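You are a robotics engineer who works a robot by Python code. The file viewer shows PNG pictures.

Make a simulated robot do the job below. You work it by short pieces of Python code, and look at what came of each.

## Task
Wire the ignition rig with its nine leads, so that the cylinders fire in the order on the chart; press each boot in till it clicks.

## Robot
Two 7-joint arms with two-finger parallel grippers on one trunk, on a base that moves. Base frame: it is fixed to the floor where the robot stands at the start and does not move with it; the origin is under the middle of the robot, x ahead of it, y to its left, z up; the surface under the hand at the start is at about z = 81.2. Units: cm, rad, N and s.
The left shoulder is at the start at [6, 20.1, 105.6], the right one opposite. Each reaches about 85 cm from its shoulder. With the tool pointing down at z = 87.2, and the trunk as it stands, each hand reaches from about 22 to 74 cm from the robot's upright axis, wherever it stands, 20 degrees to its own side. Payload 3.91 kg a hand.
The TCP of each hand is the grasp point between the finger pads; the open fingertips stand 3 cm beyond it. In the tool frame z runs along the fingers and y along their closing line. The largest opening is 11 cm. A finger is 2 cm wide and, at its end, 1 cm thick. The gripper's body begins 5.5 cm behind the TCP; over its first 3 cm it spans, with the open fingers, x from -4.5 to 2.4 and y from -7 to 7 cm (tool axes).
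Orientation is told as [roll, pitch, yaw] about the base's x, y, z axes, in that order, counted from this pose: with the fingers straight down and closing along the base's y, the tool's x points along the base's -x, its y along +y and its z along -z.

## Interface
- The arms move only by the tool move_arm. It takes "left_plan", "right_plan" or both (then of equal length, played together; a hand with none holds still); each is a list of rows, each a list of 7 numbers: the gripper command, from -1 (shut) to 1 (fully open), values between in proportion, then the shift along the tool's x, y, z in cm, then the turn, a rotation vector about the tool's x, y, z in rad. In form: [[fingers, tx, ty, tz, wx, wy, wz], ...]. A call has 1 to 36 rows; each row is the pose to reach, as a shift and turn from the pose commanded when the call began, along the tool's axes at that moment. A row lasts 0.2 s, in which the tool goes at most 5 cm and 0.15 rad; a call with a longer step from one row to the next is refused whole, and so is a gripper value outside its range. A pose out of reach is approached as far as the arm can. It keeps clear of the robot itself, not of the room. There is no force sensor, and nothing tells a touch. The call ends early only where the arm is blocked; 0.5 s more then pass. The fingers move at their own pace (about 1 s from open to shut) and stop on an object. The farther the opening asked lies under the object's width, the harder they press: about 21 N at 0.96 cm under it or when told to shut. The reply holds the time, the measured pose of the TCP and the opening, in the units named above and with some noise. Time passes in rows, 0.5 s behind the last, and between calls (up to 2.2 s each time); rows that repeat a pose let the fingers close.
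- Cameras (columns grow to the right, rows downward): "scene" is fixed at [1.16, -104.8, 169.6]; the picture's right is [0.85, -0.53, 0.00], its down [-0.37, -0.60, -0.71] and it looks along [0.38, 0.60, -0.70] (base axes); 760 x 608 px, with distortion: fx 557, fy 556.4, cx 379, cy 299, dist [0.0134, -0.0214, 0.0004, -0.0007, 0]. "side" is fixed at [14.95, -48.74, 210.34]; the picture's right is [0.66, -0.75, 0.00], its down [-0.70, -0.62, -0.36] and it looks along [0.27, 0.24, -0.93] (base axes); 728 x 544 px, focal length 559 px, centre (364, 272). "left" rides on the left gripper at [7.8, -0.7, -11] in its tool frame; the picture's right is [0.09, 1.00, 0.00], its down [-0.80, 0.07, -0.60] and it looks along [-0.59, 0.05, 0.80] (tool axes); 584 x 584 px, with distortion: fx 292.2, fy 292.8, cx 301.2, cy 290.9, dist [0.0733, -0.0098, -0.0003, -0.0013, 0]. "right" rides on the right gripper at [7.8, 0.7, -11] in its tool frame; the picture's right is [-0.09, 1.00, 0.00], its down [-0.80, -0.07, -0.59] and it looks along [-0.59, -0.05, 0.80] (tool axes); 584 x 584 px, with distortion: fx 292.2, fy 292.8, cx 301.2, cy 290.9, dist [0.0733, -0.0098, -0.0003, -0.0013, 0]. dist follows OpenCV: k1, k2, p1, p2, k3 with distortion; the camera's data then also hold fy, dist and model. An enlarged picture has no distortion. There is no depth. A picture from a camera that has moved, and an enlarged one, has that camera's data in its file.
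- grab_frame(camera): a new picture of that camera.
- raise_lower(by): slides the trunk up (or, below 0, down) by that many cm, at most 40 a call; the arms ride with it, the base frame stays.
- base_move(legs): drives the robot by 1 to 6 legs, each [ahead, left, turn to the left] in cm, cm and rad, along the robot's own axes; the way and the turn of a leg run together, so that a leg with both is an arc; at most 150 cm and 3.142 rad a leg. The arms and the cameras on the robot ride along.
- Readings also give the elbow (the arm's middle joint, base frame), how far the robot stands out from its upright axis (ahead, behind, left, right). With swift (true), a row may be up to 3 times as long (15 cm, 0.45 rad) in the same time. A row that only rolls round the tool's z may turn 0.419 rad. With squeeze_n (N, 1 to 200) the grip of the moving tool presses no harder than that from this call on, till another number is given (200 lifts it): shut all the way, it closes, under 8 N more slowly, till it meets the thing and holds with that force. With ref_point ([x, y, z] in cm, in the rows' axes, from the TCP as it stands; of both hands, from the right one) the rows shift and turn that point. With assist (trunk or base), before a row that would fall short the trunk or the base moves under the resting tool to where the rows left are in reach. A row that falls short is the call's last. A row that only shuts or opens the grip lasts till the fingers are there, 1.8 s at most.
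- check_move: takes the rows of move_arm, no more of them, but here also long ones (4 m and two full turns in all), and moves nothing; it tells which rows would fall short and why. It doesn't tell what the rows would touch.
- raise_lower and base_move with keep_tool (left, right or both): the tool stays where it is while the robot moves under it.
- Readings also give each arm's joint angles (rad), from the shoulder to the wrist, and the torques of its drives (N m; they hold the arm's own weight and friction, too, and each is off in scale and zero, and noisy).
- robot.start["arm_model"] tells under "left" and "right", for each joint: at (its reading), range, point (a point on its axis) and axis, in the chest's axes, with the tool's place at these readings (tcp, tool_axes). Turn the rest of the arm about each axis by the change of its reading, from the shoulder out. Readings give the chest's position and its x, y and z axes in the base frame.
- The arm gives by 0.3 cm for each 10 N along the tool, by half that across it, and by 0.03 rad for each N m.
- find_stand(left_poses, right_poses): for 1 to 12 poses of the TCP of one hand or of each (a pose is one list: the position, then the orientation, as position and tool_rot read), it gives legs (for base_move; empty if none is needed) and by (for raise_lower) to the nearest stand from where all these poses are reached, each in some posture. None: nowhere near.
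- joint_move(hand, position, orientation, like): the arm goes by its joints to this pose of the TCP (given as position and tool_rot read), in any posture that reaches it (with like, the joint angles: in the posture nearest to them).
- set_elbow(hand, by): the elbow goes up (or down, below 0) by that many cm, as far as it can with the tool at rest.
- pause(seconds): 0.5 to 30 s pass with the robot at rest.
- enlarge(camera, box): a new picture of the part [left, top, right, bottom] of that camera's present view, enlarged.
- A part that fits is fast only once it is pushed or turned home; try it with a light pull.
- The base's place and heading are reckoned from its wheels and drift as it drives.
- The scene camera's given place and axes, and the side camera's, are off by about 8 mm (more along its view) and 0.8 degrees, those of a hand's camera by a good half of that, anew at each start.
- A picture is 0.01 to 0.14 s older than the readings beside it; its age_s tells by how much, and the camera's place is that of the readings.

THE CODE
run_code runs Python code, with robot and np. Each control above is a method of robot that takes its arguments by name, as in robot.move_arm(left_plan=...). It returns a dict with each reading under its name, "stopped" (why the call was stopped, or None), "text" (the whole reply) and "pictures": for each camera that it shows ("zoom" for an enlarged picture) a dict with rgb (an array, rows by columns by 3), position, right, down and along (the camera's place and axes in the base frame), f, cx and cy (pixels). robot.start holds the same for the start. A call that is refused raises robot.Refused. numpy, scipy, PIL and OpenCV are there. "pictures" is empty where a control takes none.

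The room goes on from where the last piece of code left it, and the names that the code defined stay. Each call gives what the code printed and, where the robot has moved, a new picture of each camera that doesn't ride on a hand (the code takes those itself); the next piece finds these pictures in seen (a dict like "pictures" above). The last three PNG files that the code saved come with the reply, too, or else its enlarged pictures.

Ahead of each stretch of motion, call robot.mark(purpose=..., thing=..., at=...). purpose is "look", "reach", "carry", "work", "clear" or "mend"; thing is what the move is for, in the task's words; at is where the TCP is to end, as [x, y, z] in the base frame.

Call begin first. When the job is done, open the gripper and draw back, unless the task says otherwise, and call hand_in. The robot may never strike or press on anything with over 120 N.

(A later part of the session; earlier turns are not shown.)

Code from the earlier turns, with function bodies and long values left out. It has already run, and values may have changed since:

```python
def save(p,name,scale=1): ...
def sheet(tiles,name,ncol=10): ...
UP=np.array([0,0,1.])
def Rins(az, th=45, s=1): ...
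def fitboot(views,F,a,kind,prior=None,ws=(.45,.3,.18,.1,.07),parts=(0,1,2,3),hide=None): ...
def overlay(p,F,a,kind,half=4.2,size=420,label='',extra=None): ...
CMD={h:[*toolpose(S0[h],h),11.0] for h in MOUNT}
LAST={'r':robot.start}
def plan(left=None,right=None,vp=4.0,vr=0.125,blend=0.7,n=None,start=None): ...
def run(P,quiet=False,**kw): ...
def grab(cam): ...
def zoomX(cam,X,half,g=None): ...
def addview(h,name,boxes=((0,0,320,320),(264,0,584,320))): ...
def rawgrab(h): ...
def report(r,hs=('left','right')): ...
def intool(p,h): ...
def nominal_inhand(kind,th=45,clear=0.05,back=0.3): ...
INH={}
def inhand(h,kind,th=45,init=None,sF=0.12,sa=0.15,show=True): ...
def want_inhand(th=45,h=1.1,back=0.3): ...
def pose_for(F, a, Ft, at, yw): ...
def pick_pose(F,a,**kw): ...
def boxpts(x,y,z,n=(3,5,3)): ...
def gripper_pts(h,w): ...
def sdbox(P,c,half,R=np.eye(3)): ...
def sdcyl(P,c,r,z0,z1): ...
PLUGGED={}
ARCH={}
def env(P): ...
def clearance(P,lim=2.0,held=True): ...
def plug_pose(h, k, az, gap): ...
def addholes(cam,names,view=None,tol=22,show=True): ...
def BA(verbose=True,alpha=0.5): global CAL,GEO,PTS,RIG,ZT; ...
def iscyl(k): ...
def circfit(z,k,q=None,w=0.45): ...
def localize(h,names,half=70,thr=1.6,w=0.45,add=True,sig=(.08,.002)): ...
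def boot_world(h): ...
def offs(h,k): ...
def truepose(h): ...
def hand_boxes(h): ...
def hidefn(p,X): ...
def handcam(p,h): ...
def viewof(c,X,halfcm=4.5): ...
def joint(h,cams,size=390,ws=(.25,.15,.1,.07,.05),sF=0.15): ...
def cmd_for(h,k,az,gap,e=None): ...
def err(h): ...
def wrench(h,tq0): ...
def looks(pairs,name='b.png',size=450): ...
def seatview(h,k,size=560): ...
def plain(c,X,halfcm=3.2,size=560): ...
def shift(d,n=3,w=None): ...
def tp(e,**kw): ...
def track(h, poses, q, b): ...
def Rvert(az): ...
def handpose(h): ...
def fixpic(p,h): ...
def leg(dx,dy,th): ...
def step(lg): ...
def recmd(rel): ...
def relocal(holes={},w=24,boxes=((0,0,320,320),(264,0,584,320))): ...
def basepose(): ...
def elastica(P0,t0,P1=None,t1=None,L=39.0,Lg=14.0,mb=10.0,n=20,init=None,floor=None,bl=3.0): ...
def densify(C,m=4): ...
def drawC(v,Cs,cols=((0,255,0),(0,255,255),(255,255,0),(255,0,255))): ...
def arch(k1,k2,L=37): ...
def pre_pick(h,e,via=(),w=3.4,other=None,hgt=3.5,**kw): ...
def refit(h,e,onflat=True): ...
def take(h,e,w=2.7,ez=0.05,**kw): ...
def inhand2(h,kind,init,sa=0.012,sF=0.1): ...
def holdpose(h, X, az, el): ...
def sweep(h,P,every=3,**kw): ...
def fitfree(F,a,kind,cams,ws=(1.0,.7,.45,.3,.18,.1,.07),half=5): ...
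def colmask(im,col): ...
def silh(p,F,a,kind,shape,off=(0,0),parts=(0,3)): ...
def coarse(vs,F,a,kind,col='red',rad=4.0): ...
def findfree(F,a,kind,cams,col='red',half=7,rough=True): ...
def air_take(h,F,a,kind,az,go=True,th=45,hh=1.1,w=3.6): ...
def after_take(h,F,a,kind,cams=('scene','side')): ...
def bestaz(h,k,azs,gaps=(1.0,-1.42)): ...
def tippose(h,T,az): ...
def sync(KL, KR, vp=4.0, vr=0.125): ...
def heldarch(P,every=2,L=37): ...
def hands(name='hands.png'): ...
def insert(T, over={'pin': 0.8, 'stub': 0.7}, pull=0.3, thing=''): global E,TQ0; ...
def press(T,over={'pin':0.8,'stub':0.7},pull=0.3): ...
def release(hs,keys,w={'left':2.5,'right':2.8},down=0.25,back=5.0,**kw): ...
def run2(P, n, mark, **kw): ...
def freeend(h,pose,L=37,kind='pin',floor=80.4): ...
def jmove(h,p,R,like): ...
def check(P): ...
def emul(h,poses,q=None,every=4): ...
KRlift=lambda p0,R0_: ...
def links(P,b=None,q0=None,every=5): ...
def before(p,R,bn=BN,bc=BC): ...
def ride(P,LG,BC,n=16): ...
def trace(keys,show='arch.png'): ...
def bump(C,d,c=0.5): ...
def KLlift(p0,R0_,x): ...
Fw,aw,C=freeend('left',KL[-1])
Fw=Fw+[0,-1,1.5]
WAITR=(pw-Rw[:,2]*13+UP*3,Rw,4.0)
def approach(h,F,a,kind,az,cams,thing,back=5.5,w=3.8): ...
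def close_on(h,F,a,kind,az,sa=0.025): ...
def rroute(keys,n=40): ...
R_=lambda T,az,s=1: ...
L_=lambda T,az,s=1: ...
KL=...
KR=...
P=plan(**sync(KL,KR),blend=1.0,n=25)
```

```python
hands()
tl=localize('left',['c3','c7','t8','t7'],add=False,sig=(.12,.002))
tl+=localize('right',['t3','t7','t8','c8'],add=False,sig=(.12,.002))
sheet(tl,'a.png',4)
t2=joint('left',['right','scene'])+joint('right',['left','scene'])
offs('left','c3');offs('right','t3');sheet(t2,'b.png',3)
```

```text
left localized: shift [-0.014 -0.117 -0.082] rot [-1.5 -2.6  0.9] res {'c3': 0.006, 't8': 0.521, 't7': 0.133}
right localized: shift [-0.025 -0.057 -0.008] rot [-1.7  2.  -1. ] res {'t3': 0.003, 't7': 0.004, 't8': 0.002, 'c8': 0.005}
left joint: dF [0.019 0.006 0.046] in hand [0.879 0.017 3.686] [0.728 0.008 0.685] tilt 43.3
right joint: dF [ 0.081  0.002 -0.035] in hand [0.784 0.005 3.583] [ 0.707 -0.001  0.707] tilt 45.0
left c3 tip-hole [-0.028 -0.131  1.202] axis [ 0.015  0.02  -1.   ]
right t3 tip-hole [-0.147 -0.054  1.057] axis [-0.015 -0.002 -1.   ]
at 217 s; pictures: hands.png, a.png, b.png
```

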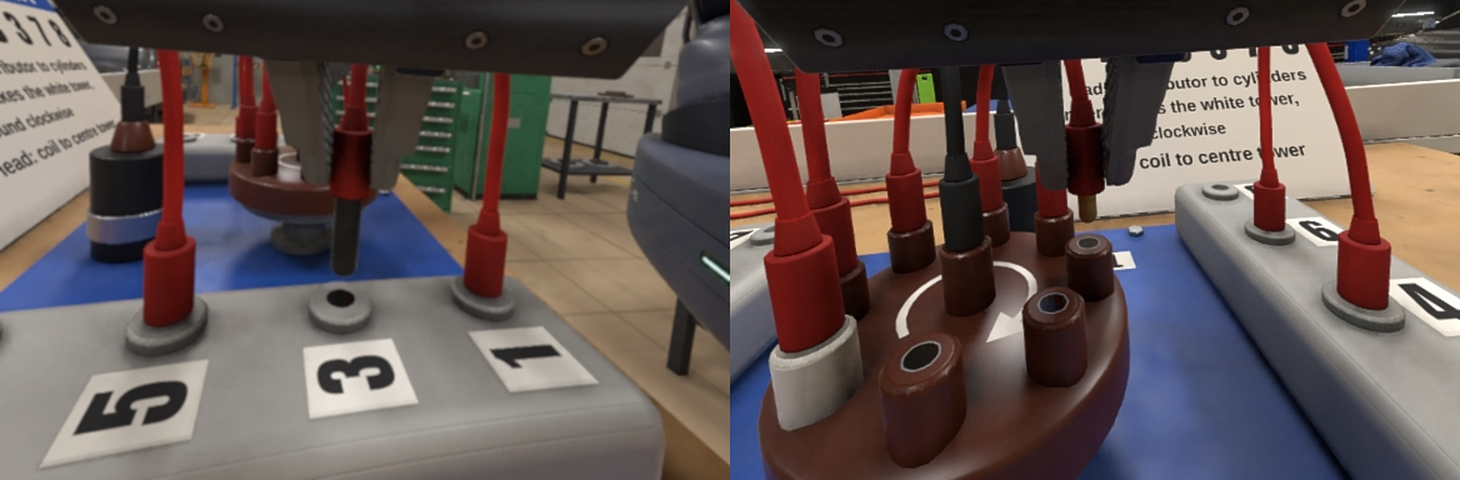

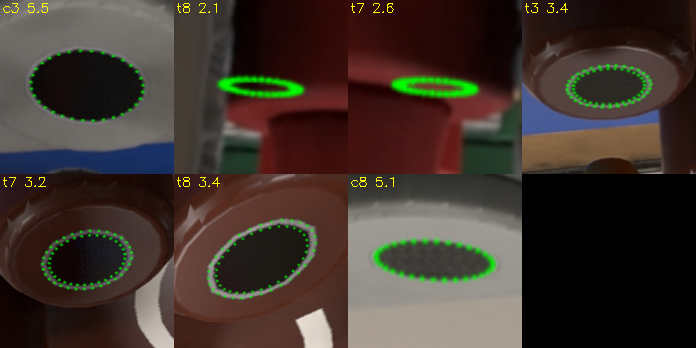

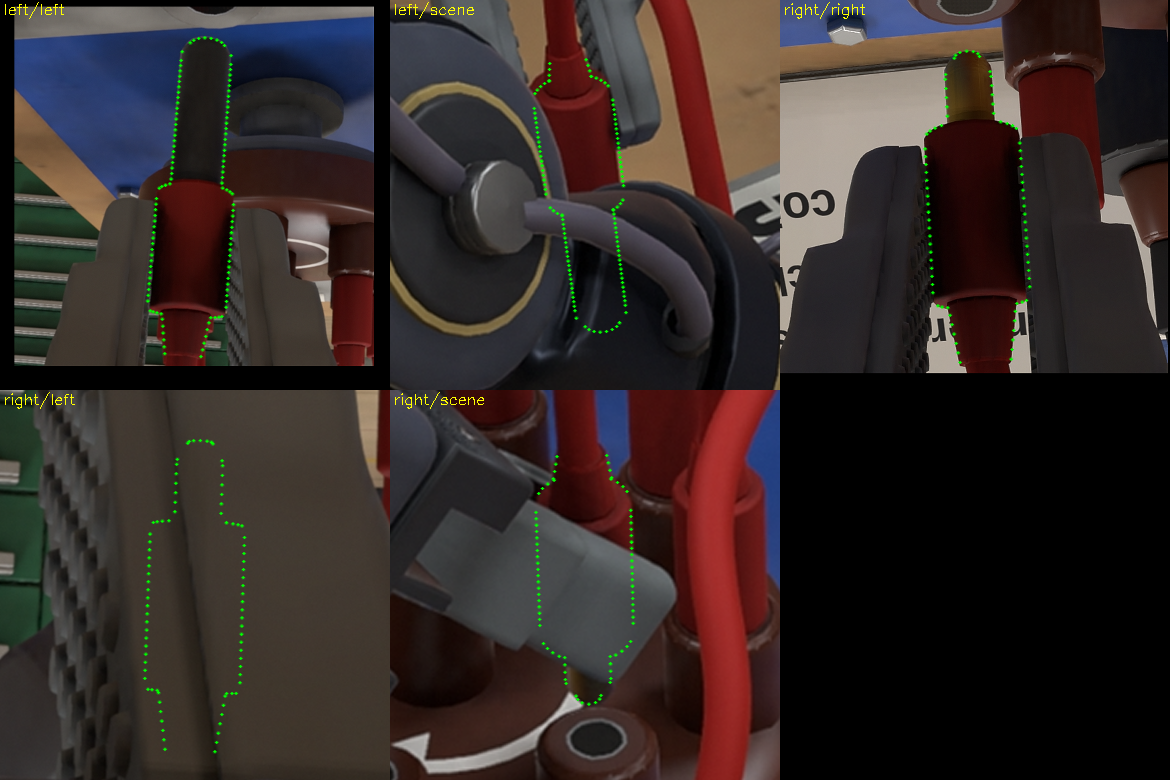

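```python
INH['left']=(np.array([0.905,0,3.725]),np.array([0.708,0.005,0.706])/np.linalg.norm([0.708,0.005,0.706]),'stub')
tl=localize('left',['c3'],add=False,sig=(.12,.002))
t2=joint('left',[])
offs('left','c3')
F_,a_,_=boot_world('left')
for c in ('scene','side'):
    v=viewof(c,F_,4.3);t2.append(overlay(v,F_,a_,'stub',size=390,half=4.6,label=c))
sheet(t2,'b.png',3)
```

```text
left localized: shift [ 0.     0.005 -0.008] rot [-0. -0.  0.] res {'c3': 0.0}
left joint: dF [0.019 0.011 0.049] in hand [0.881 0.017 3.681] [0.728 0.009 0.686] tilt 43.3
left c3 tip-hole [-0.015 -0.018  1.281] axis [ 0.015  0.017 -1.   ]
at 217 s; pictures: b.png
```

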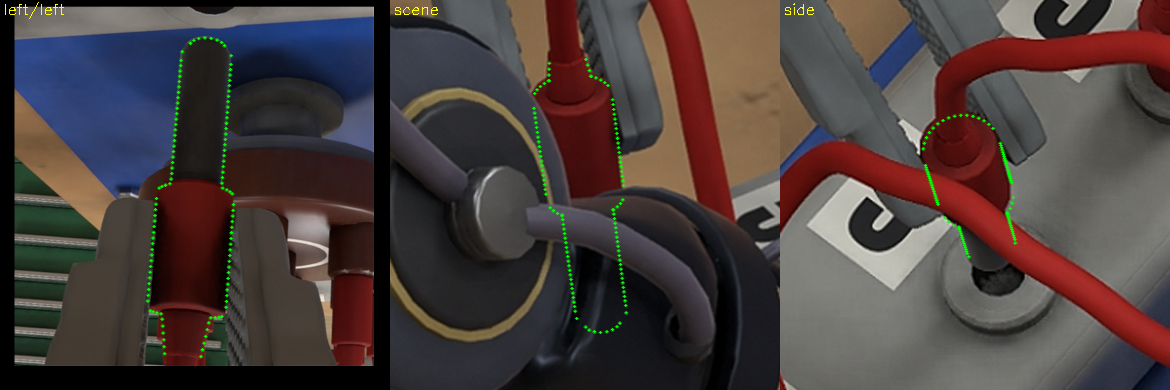

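```python
ok=insert({'left':'c3','right':'t3'},over={'pin':0.8,'stub':0.72},pull=0.25,thing='boots of the lead for cylinder 3');print(ok)
```

```text
left c3 tip-hole [ 0.017  0.039 -1.276] axis [-0.004  0.003 -1.   ]
right t3 tip-hole [-0.07   0.112 -0.637] axis [ 0.009  0.001 -1.   ]
entered {'left': array([0.529, 1.036, 3.731]), 'right': array([0.086, 0.013, 2.963])}
left c3 tip-hole [-0.002 -0.011 -3.68 ] axis [-0.    -0.009 -1.   ]
right t3 tip-hole [ 0.006  0.118 -1.353] axis [ 0.028  0.001 -1.   ]
pressed {'left': array([ 1.189,  1.239, 23.455]), 'right': array([ 1.122, -2.416, 17.756])}
left c3 tip-hole [ 0.016 -0.064 -3.565] axis [-0.007  0.004 -1.   ]
right t3 tip-hole [-0.051  0.118 -1.399] axis [-0.001  0.    -1.   ]
pulled {'left': array([ 0.694, -4.044, -7.852]), 'right': array([ 2.179,  3.214, -8.343])}
True
at 221 s; pictures: scene, side, b.png
```

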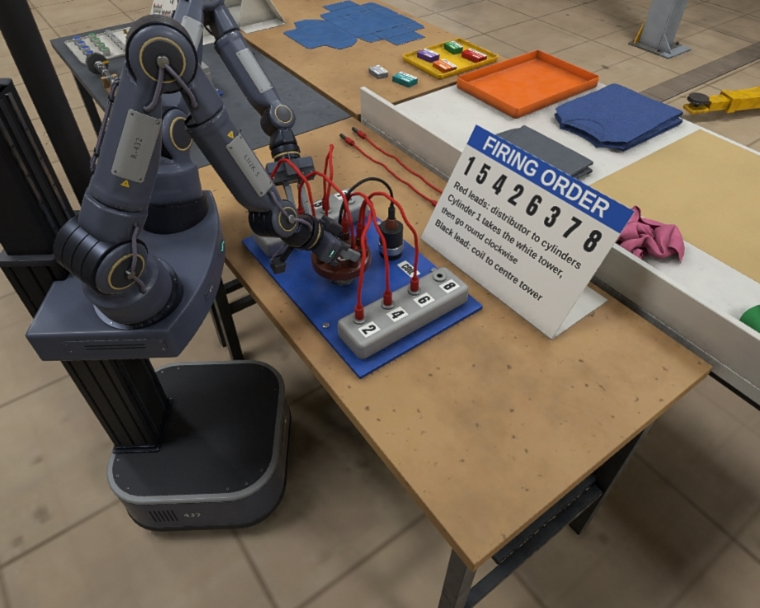

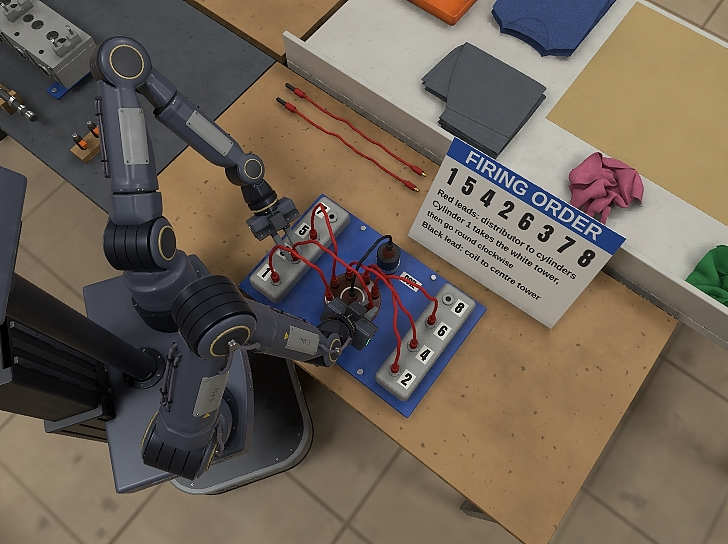

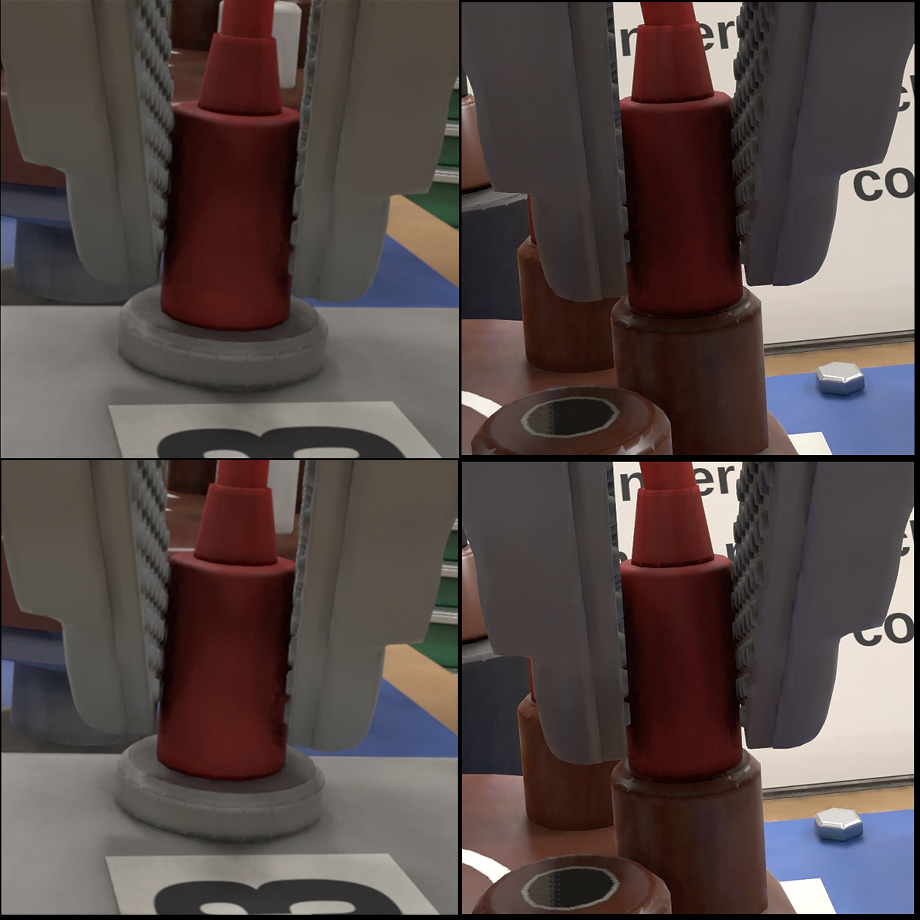

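```python
PLUGGED.update(t3=1,c3=1);ARCH['3']=arch('t3','c3');trace(['3']);print(ARCH['3'][::10].round(1).tolist())
pg,Rg=tp('L3s',clear=0.03)
KLk=[(np.array([53,13,101.]),Rins(-108),3.2),(pg+[-3,-2,10],Rg,3.2),(pg+UP*3.5,Rg,3.2,0.6)]
RW=(np.array([32,-14.5,101.]),Rins(24),4.0)
P=release(['left','right'],{'left':KLk,'right':[(np.array([35,-23,99.5]),Rins(10),3.0),RW]},w={'left':2.9,'right':2.6},down=0.25,blend=1.2)
print(check(P));clearance(P,held=False);Q=links(P,every=4)
```

```text
3 moved [1.3 1.  0.9] top [ 44.5 -16.3 104.6]
[[44.3, -25.5, 94.4], [44.6, -24.6, 99.0], [45.1, -21.6, 102.7], [44.7, -18.4, 104.4], [44.6, -12.4, 104.2], [44.3, -8.1, 101.8], [43.2, -5.9, 99.3], [43.0, -3.8, 95.3], [42.9, -2.9, 90.8]]
26 rows: every row is in reach
True
left 26 rows; near: {('finger', 'bank'): (0.5, 1), ('finger', 'boot c3'): (-0.2, 0), ('finger', 'cable 3'): (0.8, 0)}
right 26 rows; near: {('finger', 'towers'): (0.1, 0), ('finger', 'boot t6'): (1.7, 0), ('finger', 'boot t3'): (-0.2, 0), ('finger', 'cable 3'): (0.8, 0), ('finger', 'boot tc'): (1.5, 2)}
hands apart 19.5 boot gap [23. 23. 24. 25. 27. 29. 32. 35. 37. 39. 41. 43. 44. 46. 48. 49. 51. 53. 55. 56. 58. 60. 61. 62. 63. 64.]
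   left 0 [ 1.16  0.66  0.78  2.28  0.09  0.37 -1.87] 0.0 elbow [ 40.  34. 127.]
   right 0 [-0.89  0.82 -0.73  2.22 -0.65 -0.54  0.52] 0.0 elbow [ 18. -19. 137.]
   left 4 [ 1.36  0.51  0.91  2.21  0.14  0.63 -1.93] 0.0 elbow [ 35.  35. 131.]
   right 4 [-0.91  0.76 -0.74  2.26 -0.67 -0.52  0.51] 0.0 elbow [ 17. -20. 138.]
   left 8 [ 1.45  0.41  0.91  1.84  0.06  1.12 -1.95] 0.0 elbow [ 33.  34. 133.]
   right 8 [-0.95  0.66 -0.76  2.32 -0.71 -0.48  0.5 ] 0.0 elbow [ 14. -20. 139.]
   left 12 [ 1.16  0.42  0.72  1.65 -0.35  1.13 -1.6 ] 0.0 elbow [ 36.  32. 133.]
   right 12 [-1.    0.55 -0.78  2.39 -0.77 -0.43  0.48] 0.0 elbow [ 10. -21. 140.]
   left 16 [ 0.85  0.56  0.48  1.48 -0.83  1.22 -1.21] 0.0 elbow [ 41.  28. 131.]
   right 16 [-1.06  0.45 -0.77  2.44 -0.81 -0.37  0.47] 0.0 elbow [  7. -22. 141.]
   left 20 [ 0.63  0.8   0.26  1.23 -1.19  1.38 -0.97] 0.0 elbow [ 48.  24. 125.]
   right 20 [-1.13  0.37 -0.73  2.49 -0.84 -0.31  0.47] 0.0 elbow [  4. -23. 142.]
   left 24 [ 0.63  1.05  0.17  0.96 -1.3   1.37 -0.97] 0.0 elbow [ 51.  22. 118.]
   right 24 [-1.19  0.32 -0.67  2.51 -0.86 -0.26  0.49] 0.0 elbow [  2. -24. 142.]
   left 25 [ 0.63  1.08  0.17  0.93 -1.3   1.37 -0.98] 0.0 elbow [ 52.  22. 117.]
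   right 25 [-1.19  0.32 -0.66  2.51 -0.86 -0.26  0.49] 0.0 elbow [  2. -24. 142.]
arm axes apart (30.9, 25) links near {}
at 221 s; pictures: scene, side, arch.png
```

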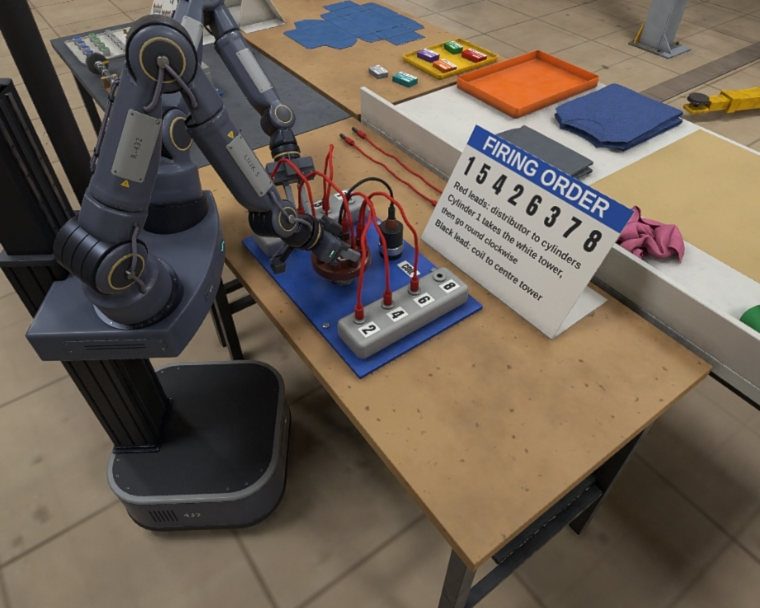

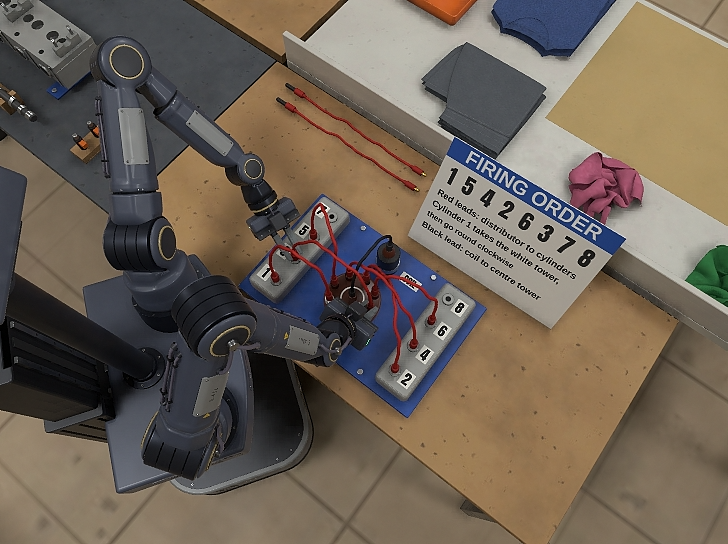

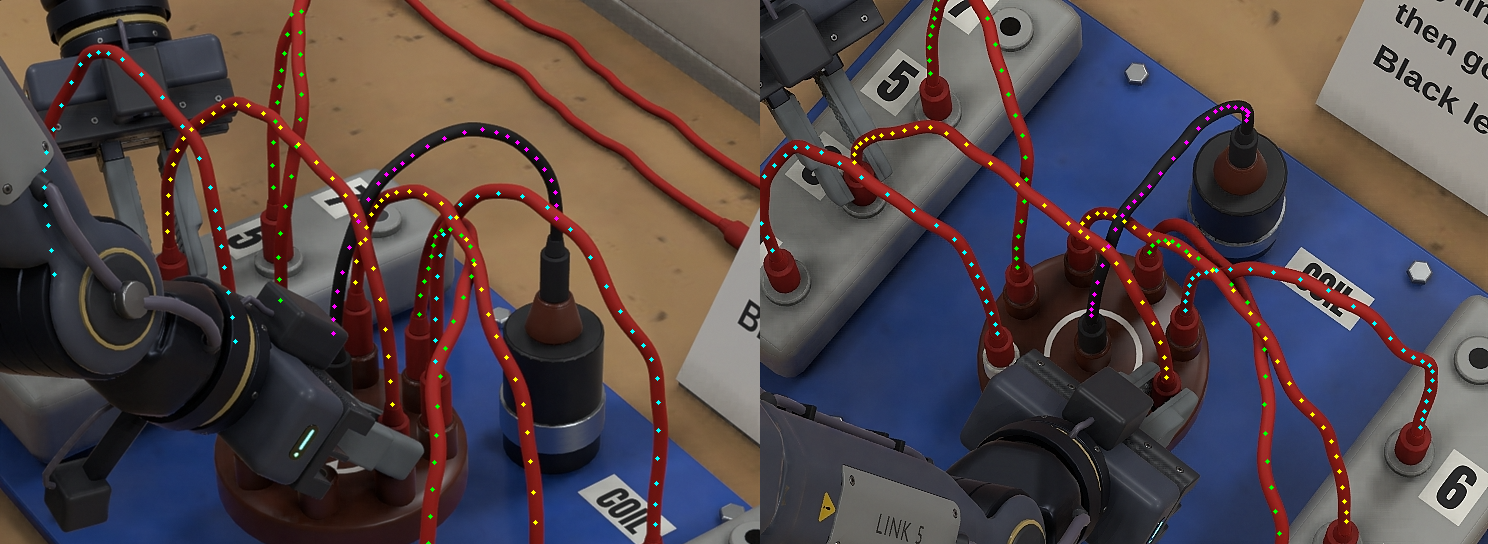

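```python
robot.mark(purpose='reach',thing='red lead for cylinder 7',at=list(map(float,pg)))
run(P);INH.clear()
save(refit('left','L3s'),'b.png')
```

```text
t 226.9 stopped None chest [5.08, 0.57, 108.44]
left [76.253 30.709 86.346] d [-0.227  0.158 -0.011] dr [-10.5   0.5   3.7] w 3.24 df [0.04 0.1  0.17] 
   q [0.628, 1.072, 0.159, 0.929, -1.279, 1.358, -0.983] el [51.42, 22.29, 117.79] 
   tq [-4.84, -18.62, 1.58, -4.78, -0.62, 0.46, 0.01]
right [ 31.796 -14.458 101.327] d [-0.204  0.042  0.327] dr [-3.6  4.5 -1.4] w 3.91 df [-0.01 -0.18 -0.23] 
   q [-1.192, 0.311, -0.649, 2.51, -0.846, -0.241, 0.48] el [2.63, -23.81, 142.02] 
   tq [-1.28, -4.37, 0.79, -4.24, 0.0, -0.56, 0.03]
L3s moved [ 0.005 -0.09   0.003] 0.0
at 227 s; pictures: scene, side, b.png
```

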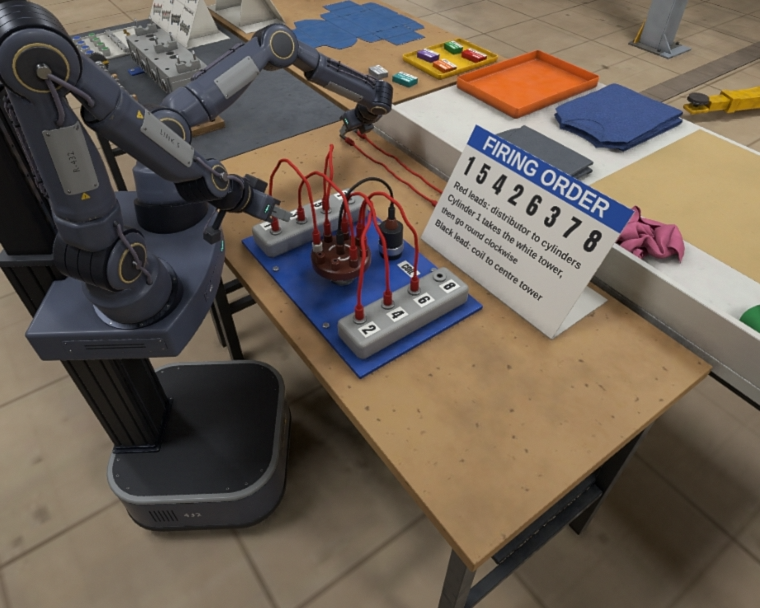

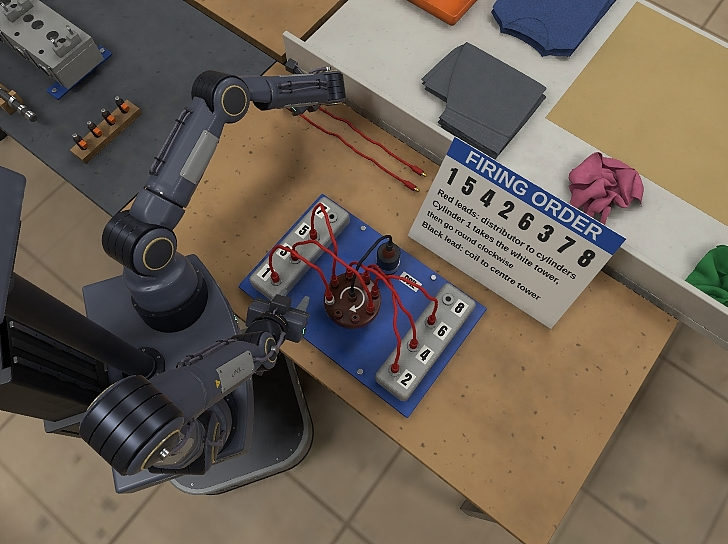

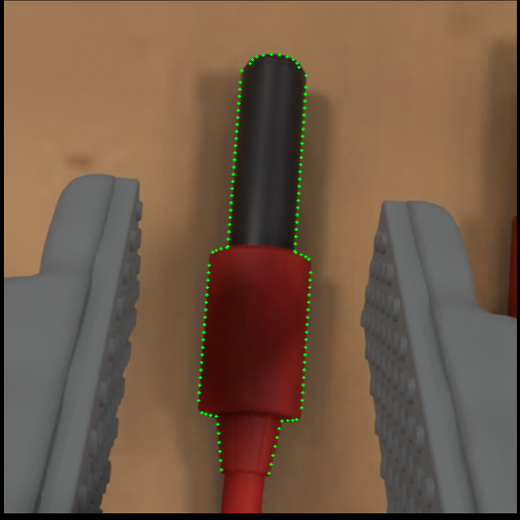

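```python
save(take('left','L3s',w=2.7,ez=0.1),'b.png')
KL=KLlift(*CMD['left'][:2],76)
KR=[(np.array([30.0,-2,103.5]),Rins(45),4.0),(np.array([35.5,8.5,106.]),Rins(55),4.0),WAITR]
P=plan(left=KL,right=KR,blend=1.2,n=31);print(check(P));clearance(P);Q=links(P);sweep('left',P,kind='pin')
```

```text
t 228.8 stopped None chest [5.07, 0.56, 108.45]
left [76.482 30.501 82.92 ] d [-0.23   0.197  0.149] dr [-5.6 -2.6  8.9] w 1.64 df [ 0.02 -0.01  0.  ] 
   q [0.625, 1.161, 0.134, 0.869, -1.29, 1.333, -0.955] el [52.26, 21.47, 115.27] 
   tq [-4.98, -17.92, 1.14, -4.62, -0.55, 0.32, -0.01]
corner z 80.1
left in hand F [ 0.831 -0.013  3.753] a [0.706 0.006 0.708] tilt 45.1 off-axis 0.03 along 0.16
31 rows: every row is in reach
True
left 31 rows; near: {('finger', 'table'): (0.8, 0), ('held', 'table'): (1.6, 0)}
right 31 rows; near: {('finger', 'cable 1'): (1.8, 10)}
hands apart 27.0 boot gap []
   left 0 [ 0.62  1.14  0.14  0.89 -1.29  1.34 -0.96] 0.0 elbow [ 52.  21. 115.]
   right 0 [-1.18  0.32 -0.64  2.51 -0.86 -0.25  0.48] 0.0 elbow [  2. -24. 142.]
   left 5 [ 0.67  0.9   0.25  0.99 -1.15  1.36 -1.12] 0.0 elbow [ 49.  24. 122.]
   right 5 [-1.18  0.31 -0.44  2.48 -0.97 -0.19  0.61] 0.0 elbow [  2. -24. 142.]
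   left 10 [ 0.79  0.73  0.41  0.91 -0.91  1.45 -1.38] 0.0 elbow [ 45.  28. 127.]
   right 10 [-1.08  0.34 -0.17  2.39 -1.16 -0.13  0.82] 0.0 elbow [  4. -24. 142.]
   left 15 [ 0.93  0.61  0.53  0.8  -0.68  1.6  -1.61] 0.0 elbow [ 42.  30. 129.]
   right 15 [-0.64  0.48  0.46  2.25 -1.36  0.11  0.94] 0.0 elbow [ 10. -28. 140.]
   left 20 [ 1.16  0.45  0.61  0.87 -0.46  1.69 -1.84] 0.0 elbow [ 36.  32. 132.]
   right 20 [-0.54  0.66  0.69  2.05 -1.17  0.3   0.66] 0.0 elbow [ 16. -28. 137.]
   left 25 [ 1.35  0.3   0.57  0.98 -0.25  1.73 -2.1 ] 0.0 elbow [ 32.  31. 135.]
   right 25 [-0.56  0.84  0.78  1.81 -1.07  0.52  0.46] 0.0 elbow [ 21. -26. 134.]
   left 30 [ 1.49  0.19  0.51  1.06 -0.12  1.77 -2.34] 0.0 elbow [ 29.  30. 137.]
   right 30 [-0.63  0.97  0.81  1.57 -1.01  0.7   0.31] 0.0 elbow [ 24. -24. 132.]
arm axes apart (17.5, 22) links near {}
0 free end [79.2 -8.7 79.7] [ 0.06 -0.88  0.48] {}
3 free end [78.9 -9.  80. ] [ 0.06 -0.96  0.27] {}
6 free end [78.4 -7.9 80.4] [ 0.06 -1.   -0.  ] {}
9 free end [77.7 -5.3 80.8] [ 0.05 -0.95 -0.32] {}
12 free end [76.7 -0.6 81.3] [ 0.04 -0.77 -0.64] {}
15 free end [73.7  6.6 81.6] [ 0.01 -0.49 -0.87] {}
18 free end [68.8 15.6 81.8] [-0.   -0.17 -0.98] {}
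21 free end [63.8 18.3 84.8] [-0.01 -0.14 -0.99] {}
24 free end [58.5 19.5 86.8] [-0.02 -0.15 -0.99] {}
27 free end [53.1 20.7 88.2] [-0.03 -0.15 -0.99] {}
30 free end [49.3 21.6 89.2] [-0.04 -0.15 -0.99] {}
30 free end [49.3 21.6 89.2] [-0.04 -0.15 -0.99] {}
at 229 s; pictures: scene, side, b.png
```

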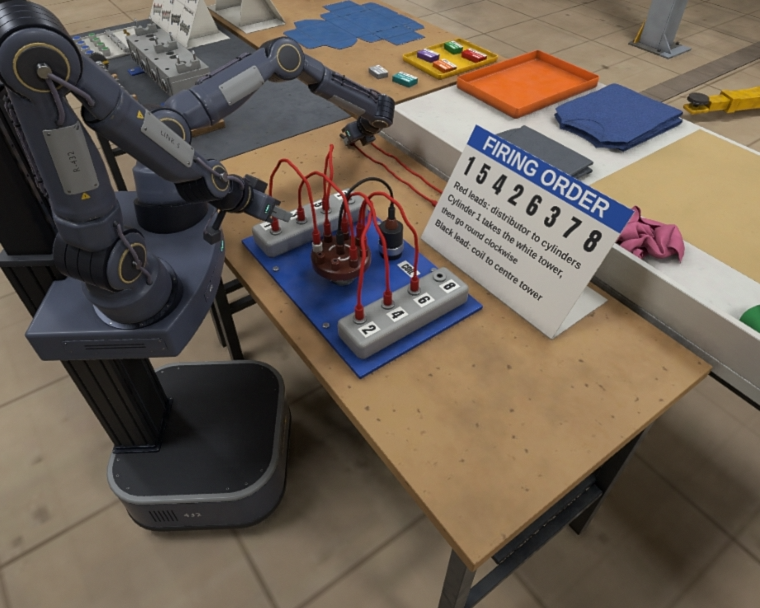

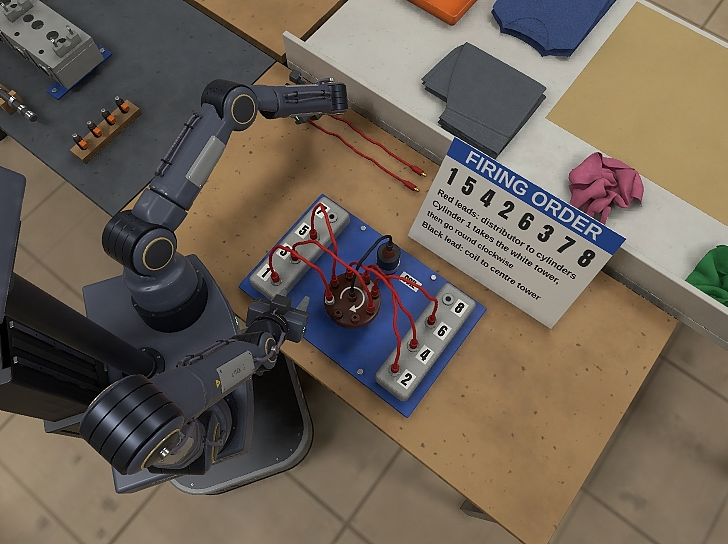

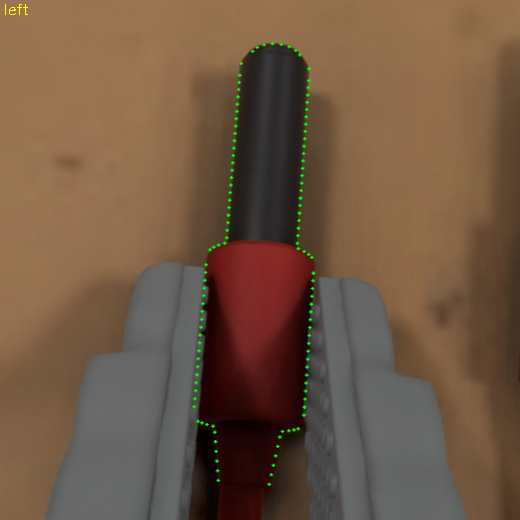

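```python
robot.mark(purpose='carry',thing='red lead for cylinder 7',at=list(map(float,P['left'][-1][0])))
run(P)
```

```text
t 235.6 stopped None chest [5.09, 0.55, 108.45]
left [ 54.099  41.081 118.628] d [-0.462  0.115  0.007] dr [-6.4  0.   1. ] w 1.65 df [-0.02 -0.02 -0.04] 
   q [1.592, 0.197, 0.639, 1.065, -0.147, 1.777, -2.327] el [28.31, 30.51, 137.3] 
   tq [-0.77, -12.66, 1.94, -6.24, 0.14, 0.21, 0.03]
right [ 43.551  13.693 107.62 ] d [-0.072  0.139  0.139] dr [ 3.6  6.3 -5.4] w 3.91 df [-0.14 -0.07 -0.22] 
   q [-0.639, 0.965, 0.787, 1.56, -0.979, 0.693, 0.297] el [23.94, -23.06, 132.34] 
   tq [-2.78, -15.61, 4.27, -4.69, -0.32, -0.62, 0.05]
at 236 s; pictures: scene, side
```

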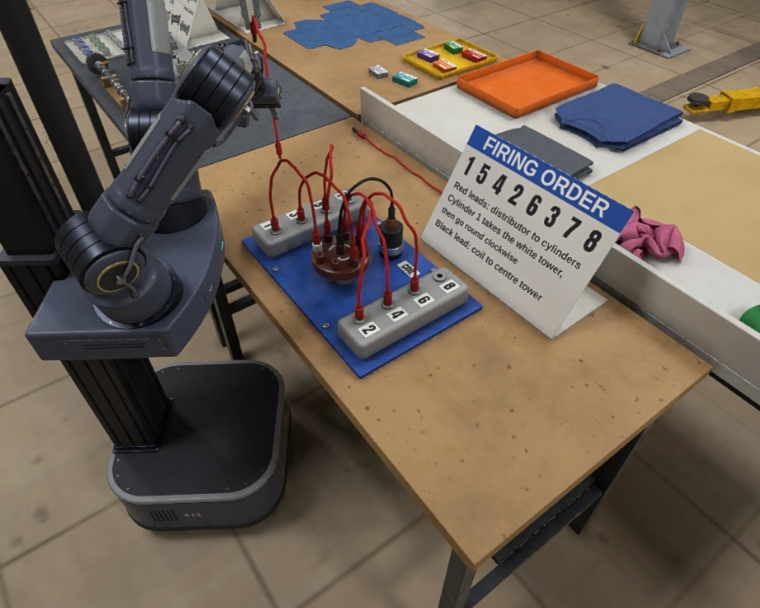

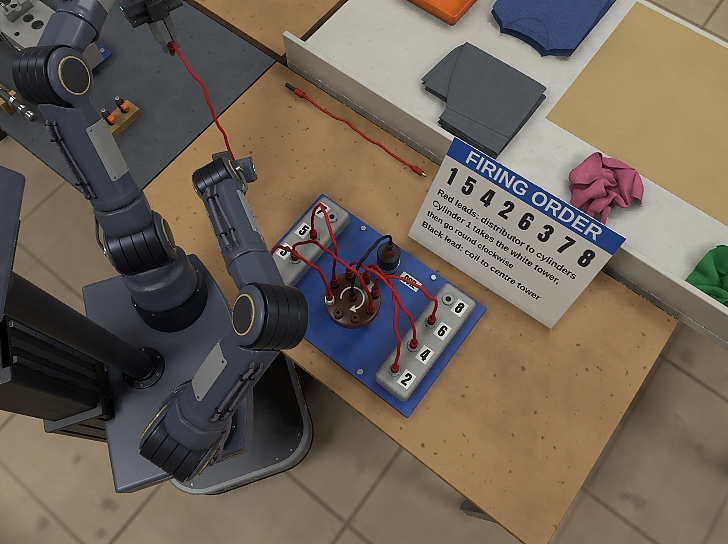

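```python
F,a,tl=findfree(Fw,aw,'pin',['right','scene']);sheet(tl,'b.png',2)
pg,Rg=pose_for(F,a,*want_inhand(h=1.0),Rins(42)[:,1])
P=plan(right=[(pg-Rg[:,2]*5.5,Rg,3.8),(pg,Rg,2.8)],vp=3.2);clearance(P,held=False);links(P)
```

```text
coarse res [0.03 0.03]
free boot [49.462 20.673 90.971] [-0.042 -0.17  -0.984]
right 7 rows; near: {}
   right 0 [-0.68  0.98  0.74  1.57 -1.02  0.66  0.36] 0.0 elbow [ 24. -22. 132.]
   right 5 [-0.96  1.23  0.42  1.38 -1.25  0.52  0.8 ] 0.0 elbow [ 26. -11. 128.]
   right 6 [-0.96  1.26  0.42  1.36 -1.25  0.51  0.8 ] 0.0 elbow [ 26. -11. 127.]
arm axes apart (16.1, 3) links near {}
at 237 s; pictures: b.png
```

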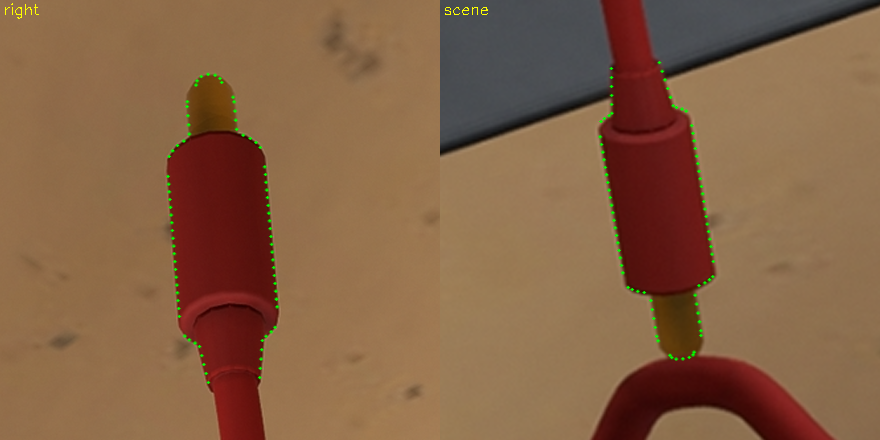

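```python
F1,a1,F2,a2=approach('right',F,a,'pin',42,['scene'],'pin boot of the lead for cylinder 7')
```

```text
4 rows: every row is in reach
right 4 rows; near: {}
t 237.8 stopped None chest [5.09, 0.58, 108.46]
right [45.493 18.009 98.825] d [-0.062 -0.075  0.11 ] dr [-1.9  2.2  0.8] w 3.91 df [-0.16 -0.09 -0.13] 
   q [-0.934, 1.114, 0.463, 1.489, -1.223, 0.559, 0.798] el [24.62, -13.31, 130.91] 
   tq [-2.16, -17.8, 3.09, -4.73, -0.55, -0.44, 0.0]
own [49.433 20.872 90.576] [-0.027 -0.189 -0.982]
all [49.275 20.759 90.651] [-0.203 -0.358 -0.911]
at 238 s; pictures: scene, side, b.png
```

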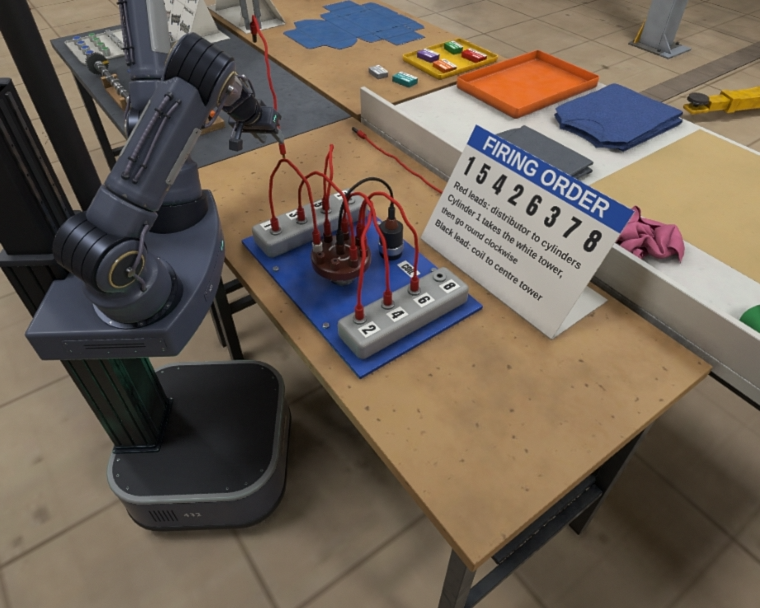

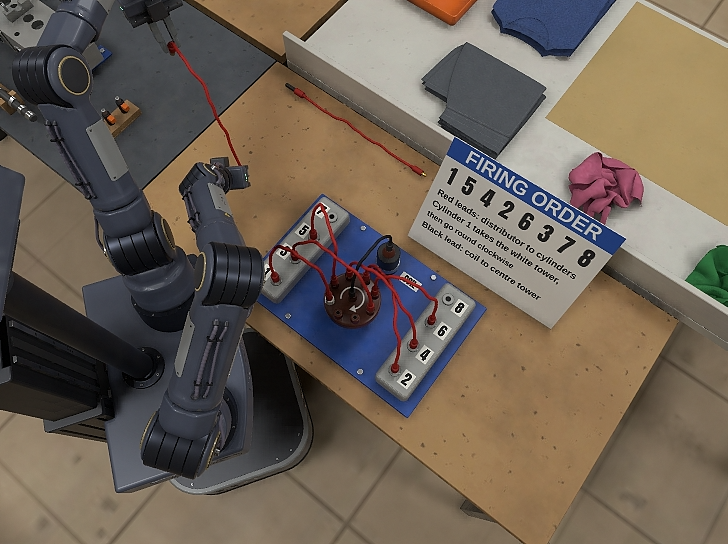

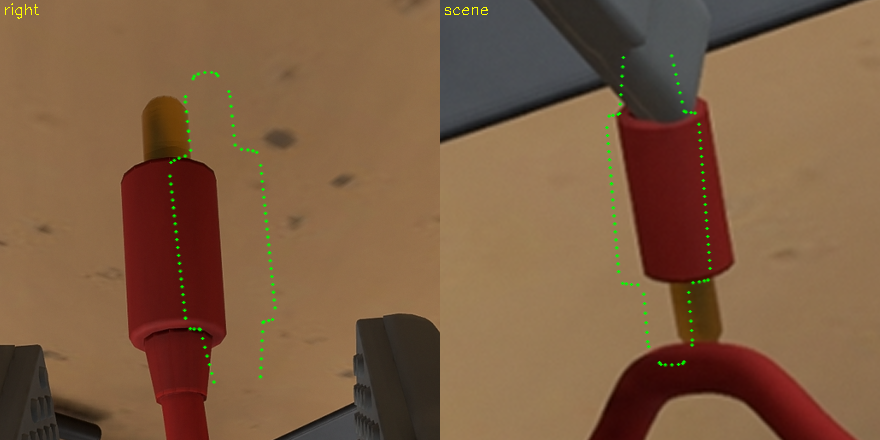

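```python
for i in range(2):
    Fq,aq,tl=findfree(F,a,'pin',['right','scene'],half=4.5)
a0=aq
v=viewof('right',Fq-aq,4.5);F1,a1=fitboot([v],Fq,aq,'pin',lambda F_,a_:np.r_[(a_-a0)/0.03],ws=(.5,.3,.2,.12,.08));print('own',F1,a1)
sheet(tl+[overlay(v,F1,a1,'pin',size=440,half=4)],'b.png',3)
```

```text
coarse res [0.04 0.04]
free boot [49.385 19.872 91.39 ] [-0.034 -0.168 -0.985]
coarse res [0.04 0.04]
free boot [49.388 19.873 91.39 ] [-0.032 -0.167 -0.985]
own [49.332 19.837 91.433] [-0.033 -0.166 -0.985]
at 238 s; pictures: b.png
```

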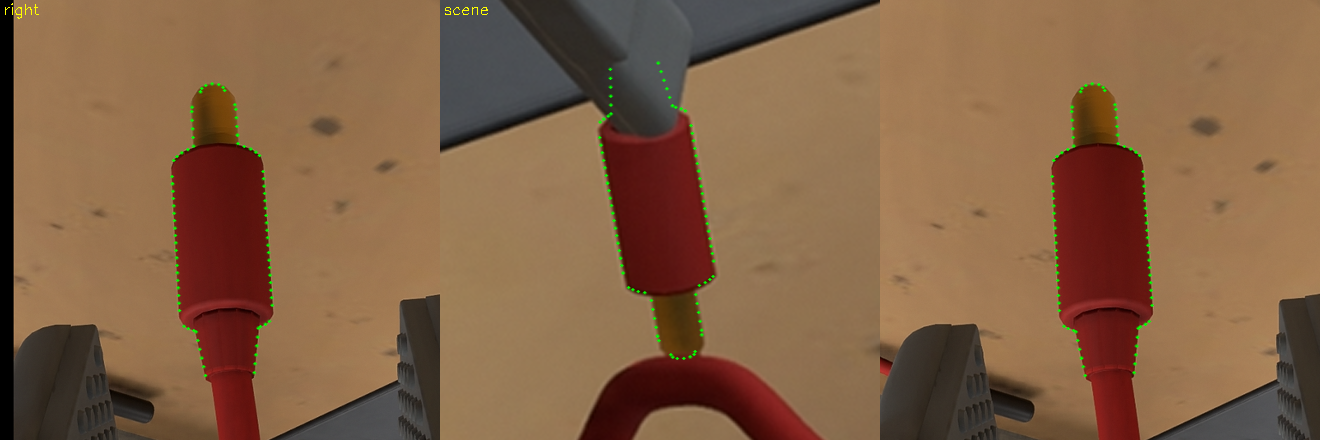

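```python
r=robot.pause(seconds=0.5);LAST['r']=r
Fq2,aq2,tl=findfree(Fq,aq,'pin',['right','scene'],half=4.5);print(Fq2-Fq)
a0=aq2
v=viewof('right',Fq2-aq2,4.5);F1b,a1b=fitboot([v],Fq2,aq2,'pin',lambda F_,a_:np.r_[(a_-a0)/0.03],ws=(.5,.3,.2,.12,.08));print('own',F1b,a1b)
sheet(tl,'b.png',2)
```

```text
coarse res [0.06 0.06]
free boot [49.492 20.432 91.116] [-0.034 -0.15  -0.988]
[ 0.104  0.559 -0.274]
own [49.426 20.385 91.173] [-0.032 -0.148 -0.988]
at 239 s; pictures: scene, side, b.png
```

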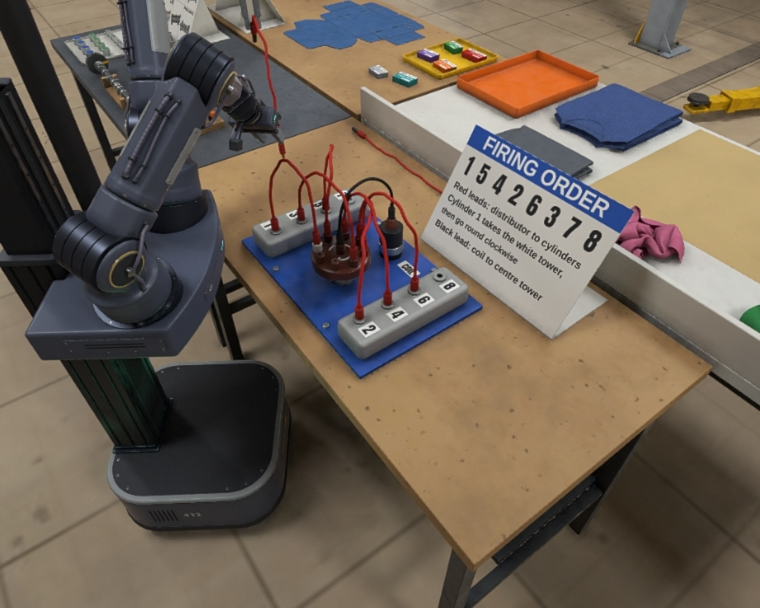

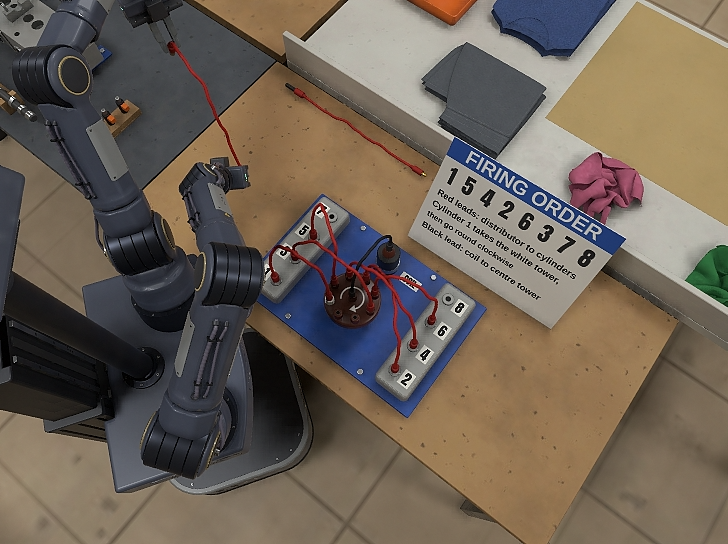

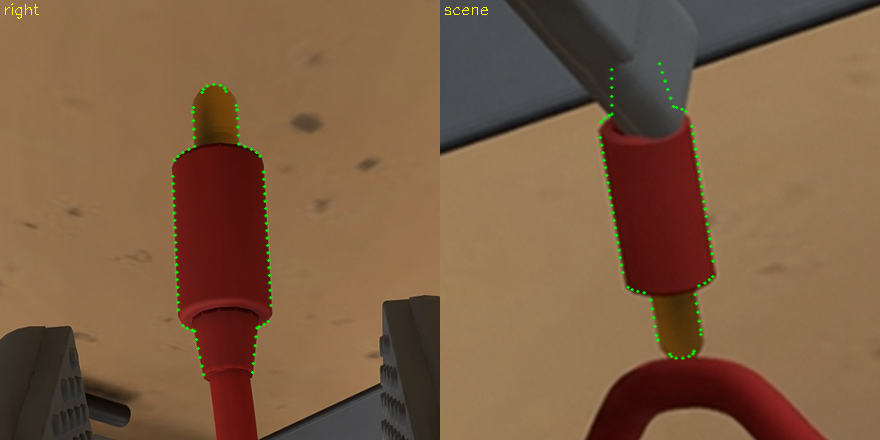

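```python
r=robot.pause(seconds=1.5);LAST['r']=r
Fm=np.array([49.42,20.3,91.17]);am=np.array([-0.033,-0.157,-0.987]);am/=np.linalg.norm(am)
Fq3,aq3,tl=findfree(Fm,am,'pin',['right','scene'],half=4.5);print(Fq3-Fm)
if np.linalg.norm(Fq3-Fm)<0.4:
    close_on('right',(Fq3+Fm)/2+[-.02,0,0.01],am,'pin',42)
```

```text
coarse res [0.03 0.03]
free boot [49.433 20.162 91.242] [-0.031 -0.156 -0.987]
[ 0.013 -0.138  0.072]
right 5 rows; near: {}
t 242.2 stopped None chest [5.1, 0.59, 108.46]
right [48.046 19.653 94.514] d [-0.188  0.067  0.083] dr [-8.5  2.1 -1.3] w 1.44 df [-0.05  0.   -0.17] 
   q [-0.962, 1.243, 0.398, 1.381, -1.274, 0.489, 0.831] el [26.32, -10.96, 127.59] 
   tq [-2.28, -19.05, 2.99, -4.48, -0.41, -0.34, -0.01]
right in hand F [ 0.934 -0.011  3.358] a [ 0.706 -0.02   0.708] tilt 45.1 off-axis -0.11 along -0.08
at 242 s; pictures: scene, side, b.png
```

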